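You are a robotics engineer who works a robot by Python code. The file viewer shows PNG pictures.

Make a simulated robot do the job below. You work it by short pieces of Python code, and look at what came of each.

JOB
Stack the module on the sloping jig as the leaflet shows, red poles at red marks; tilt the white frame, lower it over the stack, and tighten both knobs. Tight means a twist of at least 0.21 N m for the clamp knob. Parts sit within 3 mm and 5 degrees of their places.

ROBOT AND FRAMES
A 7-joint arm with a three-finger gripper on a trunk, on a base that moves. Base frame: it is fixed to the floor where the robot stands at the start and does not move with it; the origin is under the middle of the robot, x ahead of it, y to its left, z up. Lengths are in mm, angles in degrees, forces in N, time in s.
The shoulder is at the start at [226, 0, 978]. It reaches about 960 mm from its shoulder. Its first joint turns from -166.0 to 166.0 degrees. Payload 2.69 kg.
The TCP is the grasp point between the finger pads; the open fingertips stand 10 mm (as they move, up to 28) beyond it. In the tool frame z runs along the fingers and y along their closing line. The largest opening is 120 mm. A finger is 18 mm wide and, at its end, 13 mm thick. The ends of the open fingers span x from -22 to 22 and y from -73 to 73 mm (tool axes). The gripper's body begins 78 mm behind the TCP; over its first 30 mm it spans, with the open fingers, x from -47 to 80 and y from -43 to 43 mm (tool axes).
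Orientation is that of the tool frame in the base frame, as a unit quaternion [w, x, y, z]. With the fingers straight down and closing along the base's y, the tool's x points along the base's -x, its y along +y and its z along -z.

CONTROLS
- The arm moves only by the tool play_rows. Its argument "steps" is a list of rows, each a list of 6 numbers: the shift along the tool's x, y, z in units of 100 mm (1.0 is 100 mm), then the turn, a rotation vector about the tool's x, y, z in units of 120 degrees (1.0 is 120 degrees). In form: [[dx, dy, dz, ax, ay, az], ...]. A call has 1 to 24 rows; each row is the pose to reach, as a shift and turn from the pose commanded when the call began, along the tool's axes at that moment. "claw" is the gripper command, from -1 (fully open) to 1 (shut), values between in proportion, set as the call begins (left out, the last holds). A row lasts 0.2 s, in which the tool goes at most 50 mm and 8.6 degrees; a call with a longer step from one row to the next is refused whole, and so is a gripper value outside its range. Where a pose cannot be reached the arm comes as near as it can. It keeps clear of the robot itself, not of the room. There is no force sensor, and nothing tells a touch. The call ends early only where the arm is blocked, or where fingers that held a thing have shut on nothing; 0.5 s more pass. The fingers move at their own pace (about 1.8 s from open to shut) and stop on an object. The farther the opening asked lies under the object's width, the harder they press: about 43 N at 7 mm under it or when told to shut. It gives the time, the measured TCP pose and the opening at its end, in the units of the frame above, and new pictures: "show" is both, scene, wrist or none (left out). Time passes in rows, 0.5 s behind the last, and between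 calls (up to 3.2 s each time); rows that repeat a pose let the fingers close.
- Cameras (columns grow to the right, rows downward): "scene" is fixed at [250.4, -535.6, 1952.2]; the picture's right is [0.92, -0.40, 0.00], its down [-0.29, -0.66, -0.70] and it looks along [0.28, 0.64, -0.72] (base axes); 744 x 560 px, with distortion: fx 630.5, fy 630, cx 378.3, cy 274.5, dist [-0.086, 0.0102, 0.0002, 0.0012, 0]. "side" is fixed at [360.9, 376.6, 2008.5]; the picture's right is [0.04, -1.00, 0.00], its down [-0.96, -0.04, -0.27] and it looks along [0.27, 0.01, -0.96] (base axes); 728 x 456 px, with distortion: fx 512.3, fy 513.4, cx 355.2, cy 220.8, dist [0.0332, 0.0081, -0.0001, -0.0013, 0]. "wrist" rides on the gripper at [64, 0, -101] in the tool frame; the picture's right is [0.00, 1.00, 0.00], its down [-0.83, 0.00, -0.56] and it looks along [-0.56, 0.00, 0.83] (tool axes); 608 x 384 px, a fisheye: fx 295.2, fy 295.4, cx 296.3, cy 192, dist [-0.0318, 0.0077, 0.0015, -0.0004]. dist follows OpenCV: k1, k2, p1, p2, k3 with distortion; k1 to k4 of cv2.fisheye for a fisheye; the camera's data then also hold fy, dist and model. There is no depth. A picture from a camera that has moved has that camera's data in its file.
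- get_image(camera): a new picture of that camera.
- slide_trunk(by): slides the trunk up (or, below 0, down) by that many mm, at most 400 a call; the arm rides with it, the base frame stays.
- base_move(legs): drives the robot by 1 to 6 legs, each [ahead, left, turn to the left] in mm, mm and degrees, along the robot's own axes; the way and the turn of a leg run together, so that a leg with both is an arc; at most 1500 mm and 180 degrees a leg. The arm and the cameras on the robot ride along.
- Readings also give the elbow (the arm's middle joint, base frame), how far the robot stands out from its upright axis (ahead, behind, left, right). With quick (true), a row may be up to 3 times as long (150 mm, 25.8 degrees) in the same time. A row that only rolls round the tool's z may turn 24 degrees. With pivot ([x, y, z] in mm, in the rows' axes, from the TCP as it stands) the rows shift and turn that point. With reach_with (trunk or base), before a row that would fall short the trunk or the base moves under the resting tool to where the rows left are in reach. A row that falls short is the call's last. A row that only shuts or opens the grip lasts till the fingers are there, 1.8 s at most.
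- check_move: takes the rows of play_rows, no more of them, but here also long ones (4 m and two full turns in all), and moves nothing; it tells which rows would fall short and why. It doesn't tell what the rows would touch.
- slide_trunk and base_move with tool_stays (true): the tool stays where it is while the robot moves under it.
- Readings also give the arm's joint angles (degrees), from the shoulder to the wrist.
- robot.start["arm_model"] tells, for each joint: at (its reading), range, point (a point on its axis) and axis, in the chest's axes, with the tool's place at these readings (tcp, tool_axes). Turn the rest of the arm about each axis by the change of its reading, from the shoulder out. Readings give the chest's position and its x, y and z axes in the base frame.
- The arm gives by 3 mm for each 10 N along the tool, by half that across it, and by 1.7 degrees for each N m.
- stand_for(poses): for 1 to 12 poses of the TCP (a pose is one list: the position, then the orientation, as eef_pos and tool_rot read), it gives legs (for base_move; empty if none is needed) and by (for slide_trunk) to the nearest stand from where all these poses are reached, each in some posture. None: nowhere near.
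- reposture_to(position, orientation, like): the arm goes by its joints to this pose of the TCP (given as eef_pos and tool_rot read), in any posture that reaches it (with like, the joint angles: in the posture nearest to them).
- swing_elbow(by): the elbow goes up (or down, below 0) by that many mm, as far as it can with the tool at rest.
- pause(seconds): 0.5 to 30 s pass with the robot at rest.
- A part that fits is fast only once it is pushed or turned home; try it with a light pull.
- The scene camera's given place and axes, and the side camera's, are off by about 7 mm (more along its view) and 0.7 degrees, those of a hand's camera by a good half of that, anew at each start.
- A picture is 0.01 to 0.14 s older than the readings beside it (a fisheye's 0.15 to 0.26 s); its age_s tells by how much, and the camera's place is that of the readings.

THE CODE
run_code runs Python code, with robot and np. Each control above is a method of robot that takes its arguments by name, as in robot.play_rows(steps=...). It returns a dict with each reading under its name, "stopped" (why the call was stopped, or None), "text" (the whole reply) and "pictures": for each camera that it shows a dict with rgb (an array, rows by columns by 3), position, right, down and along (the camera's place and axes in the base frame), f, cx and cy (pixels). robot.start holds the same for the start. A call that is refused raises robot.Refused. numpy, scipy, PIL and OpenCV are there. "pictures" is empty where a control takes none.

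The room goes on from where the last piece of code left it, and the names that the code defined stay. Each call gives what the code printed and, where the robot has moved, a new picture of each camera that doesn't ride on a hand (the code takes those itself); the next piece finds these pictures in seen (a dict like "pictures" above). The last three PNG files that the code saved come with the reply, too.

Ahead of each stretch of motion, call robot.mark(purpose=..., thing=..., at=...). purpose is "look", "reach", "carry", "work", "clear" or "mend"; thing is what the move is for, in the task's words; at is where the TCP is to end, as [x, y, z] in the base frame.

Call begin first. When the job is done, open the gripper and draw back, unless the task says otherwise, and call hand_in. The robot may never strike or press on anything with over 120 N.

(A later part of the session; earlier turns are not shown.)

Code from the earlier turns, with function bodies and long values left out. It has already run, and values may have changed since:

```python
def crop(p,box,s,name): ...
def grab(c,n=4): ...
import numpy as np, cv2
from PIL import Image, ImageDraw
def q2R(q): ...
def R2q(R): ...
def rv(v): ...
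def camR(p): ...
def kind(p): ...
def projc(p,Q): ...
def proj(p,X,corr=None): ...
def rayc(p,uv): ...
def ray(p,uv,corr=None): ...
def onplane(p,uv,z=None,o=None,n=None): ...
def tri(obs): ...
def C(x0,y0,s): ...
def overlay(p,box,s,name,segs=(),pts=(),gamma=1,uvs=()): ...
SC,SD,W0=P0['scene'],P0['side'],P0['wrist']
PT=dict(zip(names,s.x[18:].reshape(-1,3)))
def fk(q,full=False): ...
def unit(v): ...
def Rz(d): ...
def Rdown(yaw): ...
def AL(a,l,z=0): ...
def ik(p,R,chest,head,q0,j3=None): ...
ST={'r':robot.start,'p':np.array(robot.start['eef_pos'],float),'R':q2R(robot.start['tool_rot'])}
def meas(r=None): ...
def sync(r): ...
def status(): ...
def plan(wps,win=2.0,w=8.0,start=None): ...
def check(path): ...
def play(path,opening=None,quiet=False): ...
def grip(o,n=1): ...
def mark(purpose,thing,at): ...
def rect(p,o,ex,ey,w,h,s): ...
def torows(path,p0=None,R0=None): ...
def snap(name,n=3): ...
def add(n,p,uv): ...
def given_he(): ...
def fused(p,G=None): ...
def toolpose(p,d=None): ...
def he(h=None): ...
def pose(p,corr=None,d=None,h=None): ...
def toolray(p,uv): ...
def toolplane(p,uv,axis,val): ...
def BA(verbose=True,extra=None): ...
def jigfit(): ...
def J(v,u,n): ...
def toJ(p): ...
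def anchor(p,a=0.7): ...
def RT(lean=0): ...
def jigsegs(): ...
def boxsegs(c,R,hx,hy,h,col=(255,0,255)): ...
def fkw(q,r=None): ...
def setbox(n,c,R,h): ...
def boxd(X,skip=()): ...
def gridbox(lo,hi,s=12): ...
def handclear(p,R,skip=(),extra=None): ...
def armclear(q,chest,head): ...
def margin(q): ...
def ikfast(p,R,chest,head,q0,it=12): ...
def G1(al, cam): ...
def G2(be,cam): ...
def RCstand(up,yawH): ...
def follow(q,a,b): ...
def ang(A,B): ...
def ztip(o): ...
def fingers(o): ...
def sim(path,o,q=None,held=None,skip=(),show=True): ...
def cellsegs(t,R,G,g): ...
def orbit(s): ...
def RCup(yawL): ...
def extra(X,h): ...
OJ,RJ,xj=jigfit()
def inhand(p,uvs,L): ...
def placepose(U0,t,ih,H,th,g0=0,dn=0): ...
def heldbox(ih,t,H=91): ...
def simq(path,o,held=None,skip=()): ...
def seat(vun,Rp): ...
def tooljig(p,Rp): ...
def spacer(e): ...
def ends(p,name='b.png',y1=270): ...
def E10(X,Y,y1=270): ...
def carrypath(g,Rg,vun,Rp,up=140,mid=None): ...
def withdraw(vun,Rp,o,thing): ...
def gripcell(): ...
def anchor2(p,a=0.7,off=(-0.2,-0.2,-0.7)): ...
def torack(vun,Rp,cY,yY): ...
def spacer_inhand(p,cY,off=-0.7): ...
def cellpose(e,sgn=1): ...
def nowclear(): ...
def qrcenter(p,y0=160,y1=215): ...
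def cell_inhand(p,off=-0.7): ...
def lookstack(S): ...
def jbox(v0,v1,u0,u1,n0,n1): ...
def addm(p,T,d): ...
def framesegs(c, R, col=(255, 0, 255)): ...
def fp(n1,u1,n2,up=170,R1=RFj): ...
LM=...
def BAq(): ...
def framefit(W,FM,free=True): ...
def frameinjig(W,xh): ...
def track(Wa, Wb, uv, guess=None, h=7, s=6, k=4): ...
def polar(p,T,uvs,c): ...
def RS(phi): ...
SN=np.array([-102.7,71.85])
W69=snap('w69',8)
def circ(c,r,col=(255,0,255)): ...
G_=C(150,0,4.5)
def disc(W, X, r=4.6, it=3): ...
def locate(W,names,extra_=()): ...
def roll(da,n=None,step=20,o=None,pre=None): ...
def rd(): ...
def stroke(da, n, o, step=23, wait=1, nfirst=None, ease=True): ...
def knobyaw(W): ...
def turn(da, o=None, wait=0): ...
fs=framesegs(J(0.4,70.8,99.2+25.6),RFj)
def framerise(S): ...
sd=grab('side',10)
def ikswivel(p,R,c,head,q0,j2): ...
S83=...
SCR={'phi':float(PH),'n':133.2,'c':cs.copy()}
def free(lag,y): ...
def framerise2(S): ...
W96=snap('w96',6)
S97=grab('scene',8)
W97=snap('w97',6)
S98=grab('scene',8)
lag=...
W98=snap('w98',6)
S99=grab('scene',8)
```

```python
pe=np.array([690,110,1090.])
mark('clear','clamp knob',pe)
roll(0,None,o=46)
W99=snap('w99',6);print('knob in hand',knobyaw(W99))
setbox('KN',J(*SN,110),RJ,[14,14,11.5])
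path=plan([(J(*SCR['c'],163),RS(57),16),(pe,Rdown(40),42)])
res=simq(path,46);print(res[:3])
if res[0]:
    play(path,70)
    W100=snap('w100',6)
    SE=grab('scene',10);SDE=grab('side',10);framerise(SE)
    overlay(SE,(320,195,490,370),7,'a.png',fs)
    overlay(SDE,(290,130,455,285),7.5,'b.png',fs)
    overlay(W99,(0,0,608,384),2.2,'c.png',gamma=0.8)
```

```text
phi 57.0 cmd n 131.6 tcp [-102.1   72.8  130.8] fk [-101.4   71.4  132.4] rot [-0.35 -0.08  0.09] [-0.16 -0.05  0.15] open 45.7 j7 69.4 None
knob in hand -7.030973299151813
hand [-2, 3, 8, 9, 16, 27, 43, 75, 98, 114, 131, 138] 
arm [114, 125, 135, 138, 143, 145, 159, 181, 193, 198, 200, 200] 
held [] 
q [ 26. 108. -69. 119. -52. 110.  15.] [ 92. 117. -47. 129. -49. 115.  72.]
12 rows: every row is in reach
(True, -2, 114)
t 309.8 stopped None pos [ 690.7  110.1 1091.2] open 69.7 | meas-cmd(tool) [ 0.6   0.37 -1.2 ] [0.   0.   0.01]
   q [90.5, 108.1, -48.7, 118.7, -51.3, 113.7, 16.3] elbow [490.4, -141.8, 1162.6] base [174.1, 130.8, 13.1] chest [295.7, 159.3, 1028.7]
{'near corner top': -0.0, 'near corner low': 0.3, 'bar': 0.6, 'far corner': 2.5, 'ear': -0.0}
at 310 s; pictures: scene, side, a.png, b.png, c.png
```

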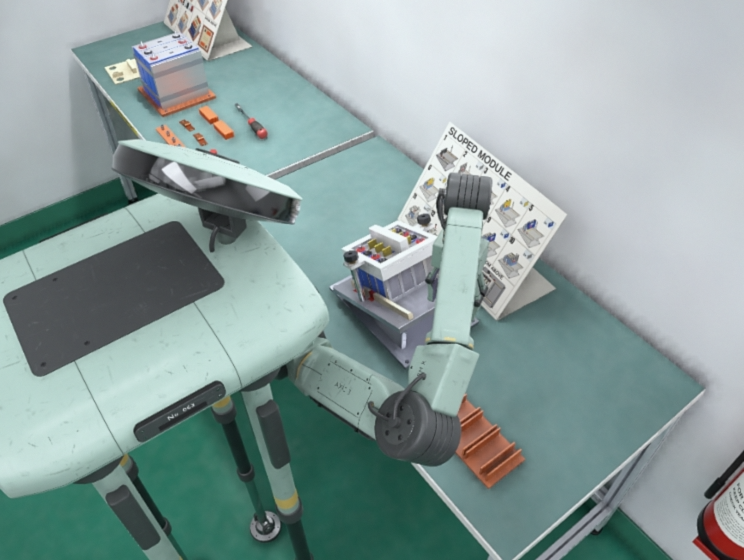

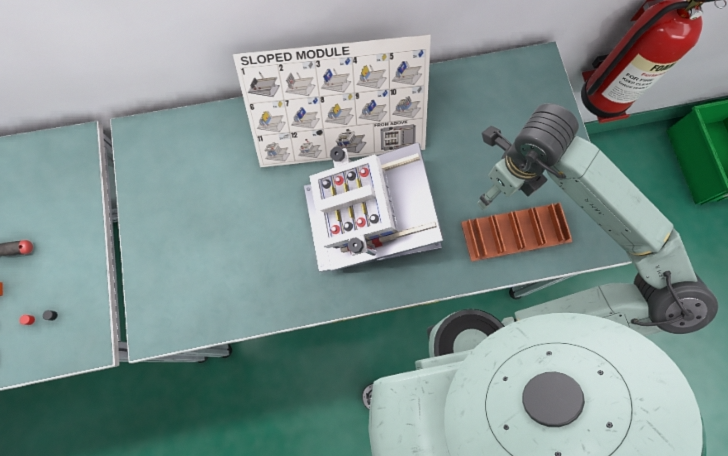

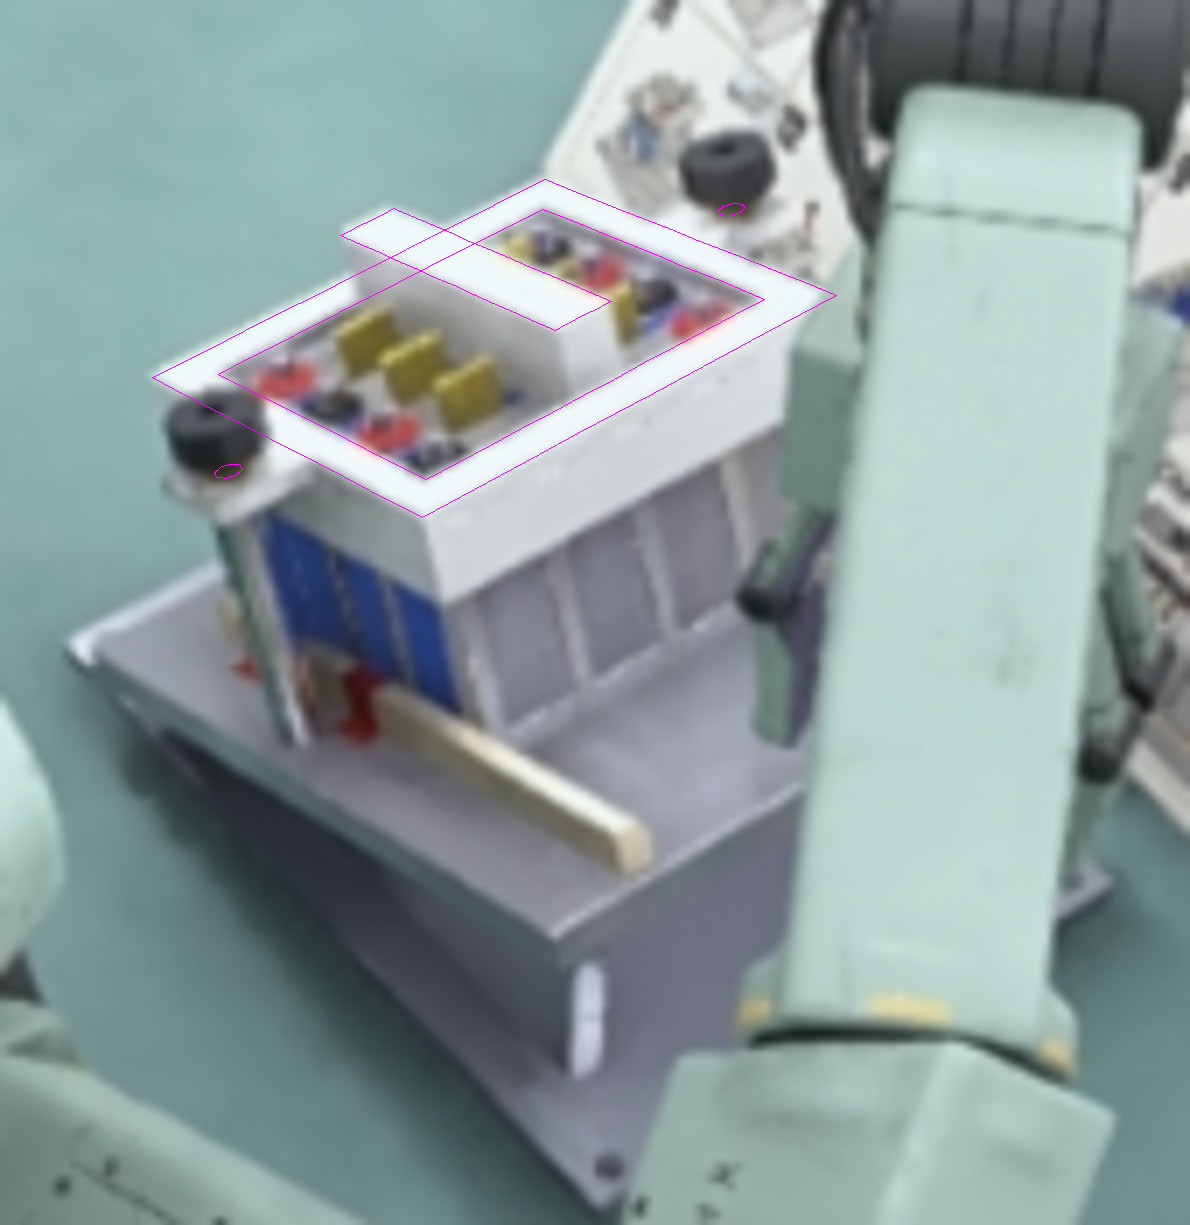

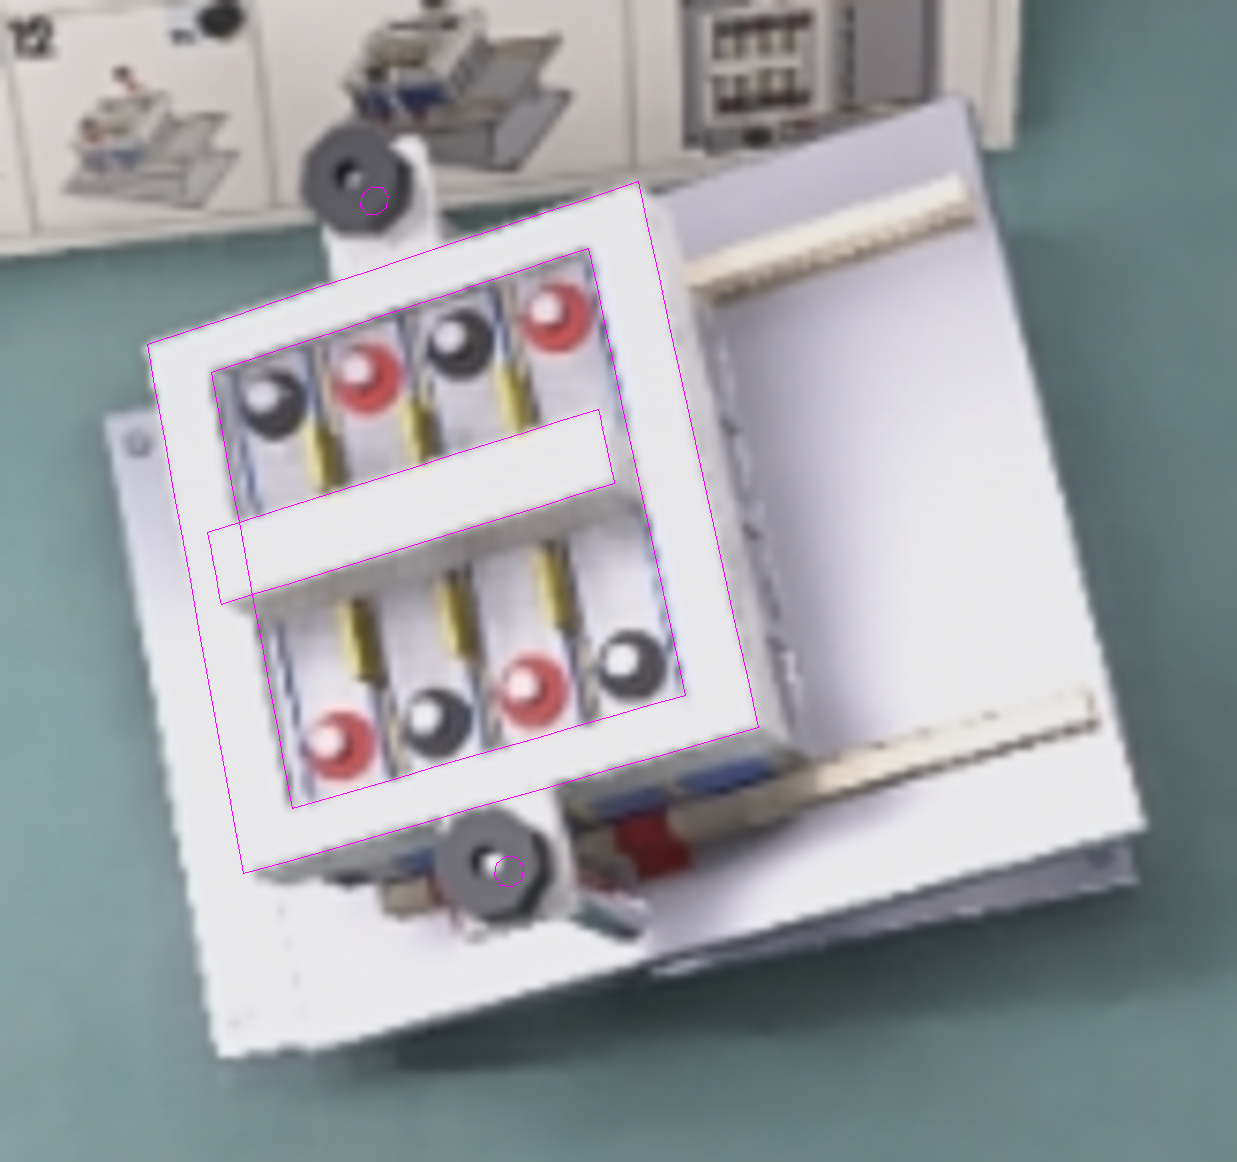

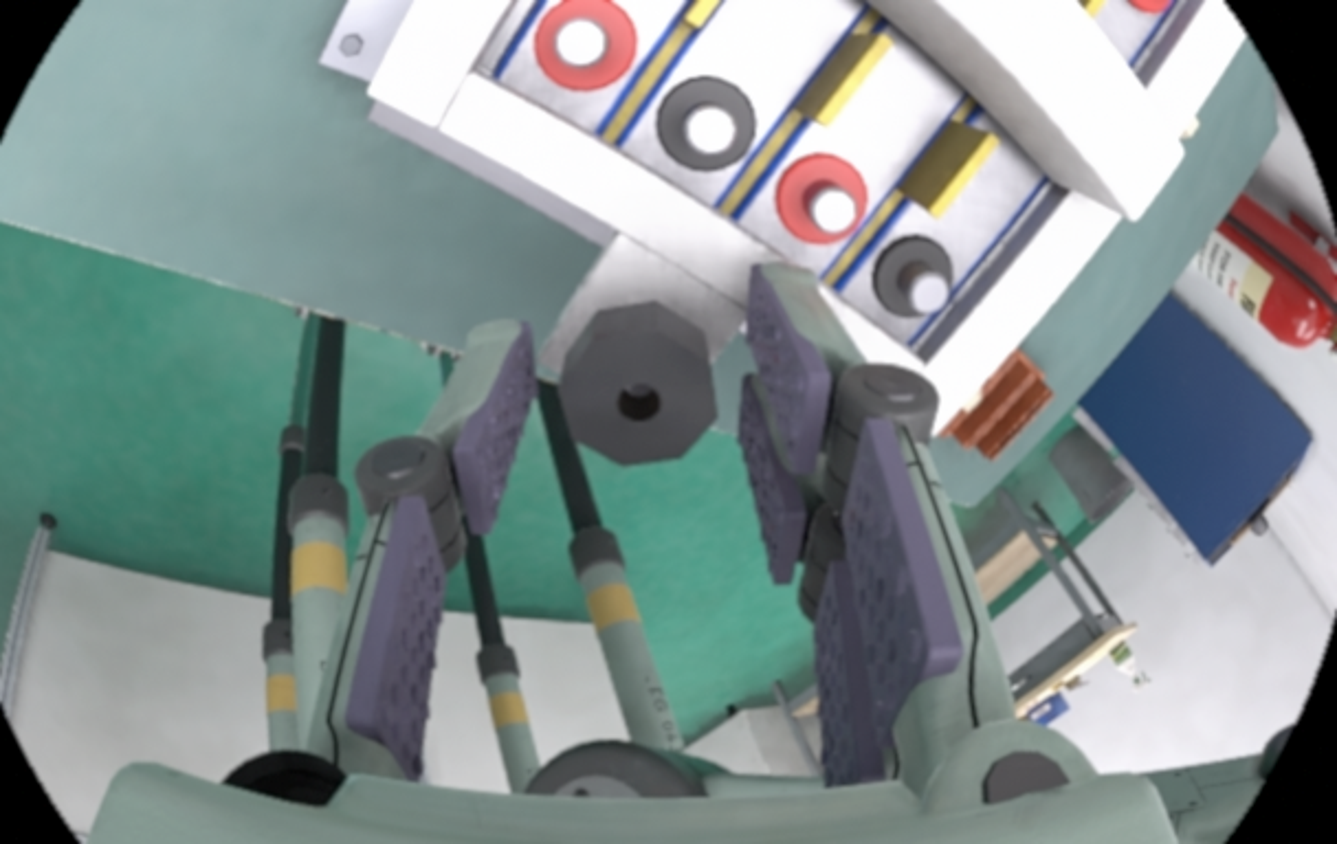

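```python
def tile(S,box,s):
    return np.array(Image.fromarray(S['rgb']).crop(box).resize(((box[2]-box[0])*s,(box[3]-box[1])*s),Image.LANCZOS))
b=(412,207,436,231)
Image.fromarray(np.hstack([tile(S83,b,22),tile(SE,b,22)])).save('a.png')
a_,b_=[S['rgb'][210:228,415:433].astype(float).mean(2) for S in (S83,SE)];print('far knob match',np.corrcoef(a_.ravel(),b_.ravel())[0,1])
for nm,uv in {'leaflet top left':(236,56),'leaflet top right':(429,37),'leaflet low left':(261,164),'rack near left':(472,258),'rack near right':(569,239),'screwdriver':(24,248),'red cap':(27,319),'black cap':(50,315)}.items():
    u,m=track(SDE,SD,np.array(uv,float),h=5,s=4);print(nm,u-uv,round(float(m),2))
uv=np.ravel(proj(SDE,J(82,150,99)));print('far corner',track(sd,SDE,uv,h=4,s=3,k=8)[0]-uv)
print('knob tops',[toJ(tri([(SE,C(320,195,7)(*a)),(SDE,C(290,130,7.5)(*c))])) for a,c in (((725,149),(351,175)),((211,410),(488,861)))])
Image.fromarray(np.vstack([SD['rgb'],SDE['rgb']])).save('b.png');status()
```

```text
far knob match 0.9986115176128488
leaflet top left [0. 0.] 1.0
leaflet top right [0. 0.] 1.0
leaflet low left [0. 0.] 1.0
rack near left [-0.5  2. ] 0.06
rack near right [4.   0.25] 0.47
screwdriver [0. 0.] 1.0
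red cap [0. 0.] 0.99
black cap [0. 0.] 1.0
far corner [-0.12 -0.12]
knob tops [array([103.09,  73.13, 122.43]), array([-103.34,   73.14,  123.08])]
t 309.8 stopped None pos [ 690.7  110.1 1091.2] open 69.7 | meas-cmd(tool) [ 0.6   0.37 -1.2 ] [0.   0.   0.01]
   q [90.5, 108.1, -48.7, 118.7, -51.3, 113.7, 16.3] elbow [490.4, -141.8, 1162.6] base [174.1, 130.8, 13.1] chest [295.7, 159.3, 1028.7]
at 310 s; pictures: a.png, b.png
```

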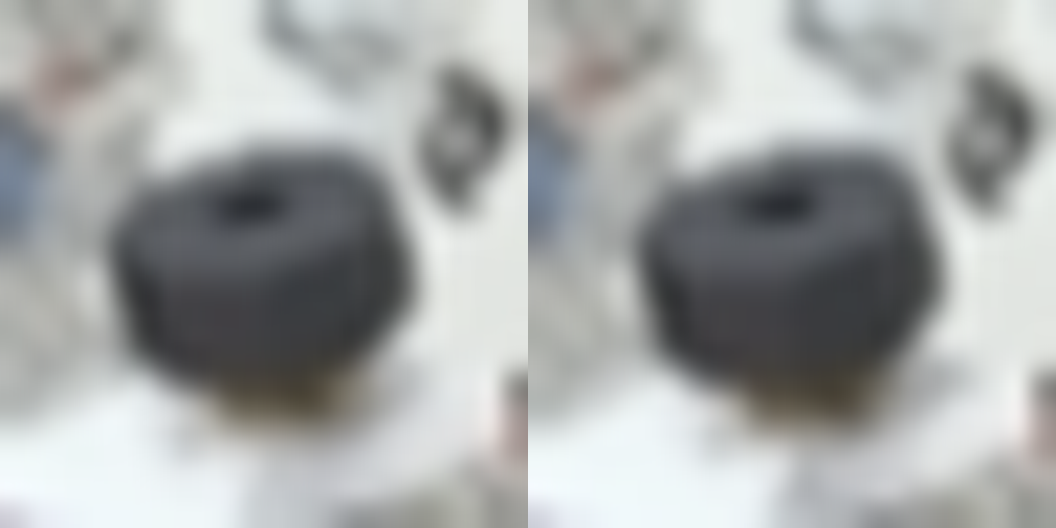

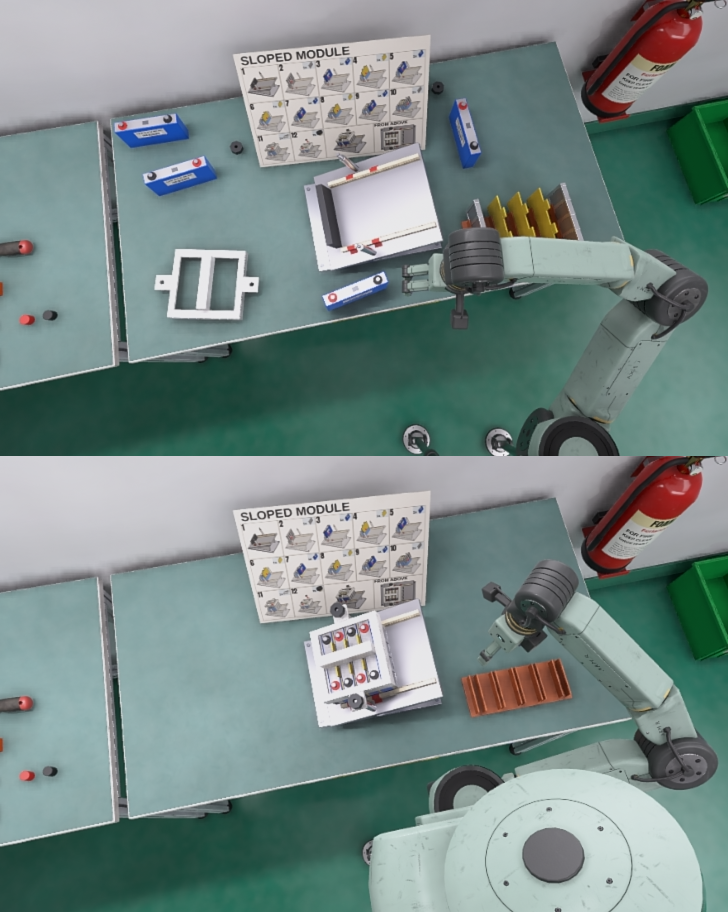

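Request:
hand_in()

```text
Handed in.
```

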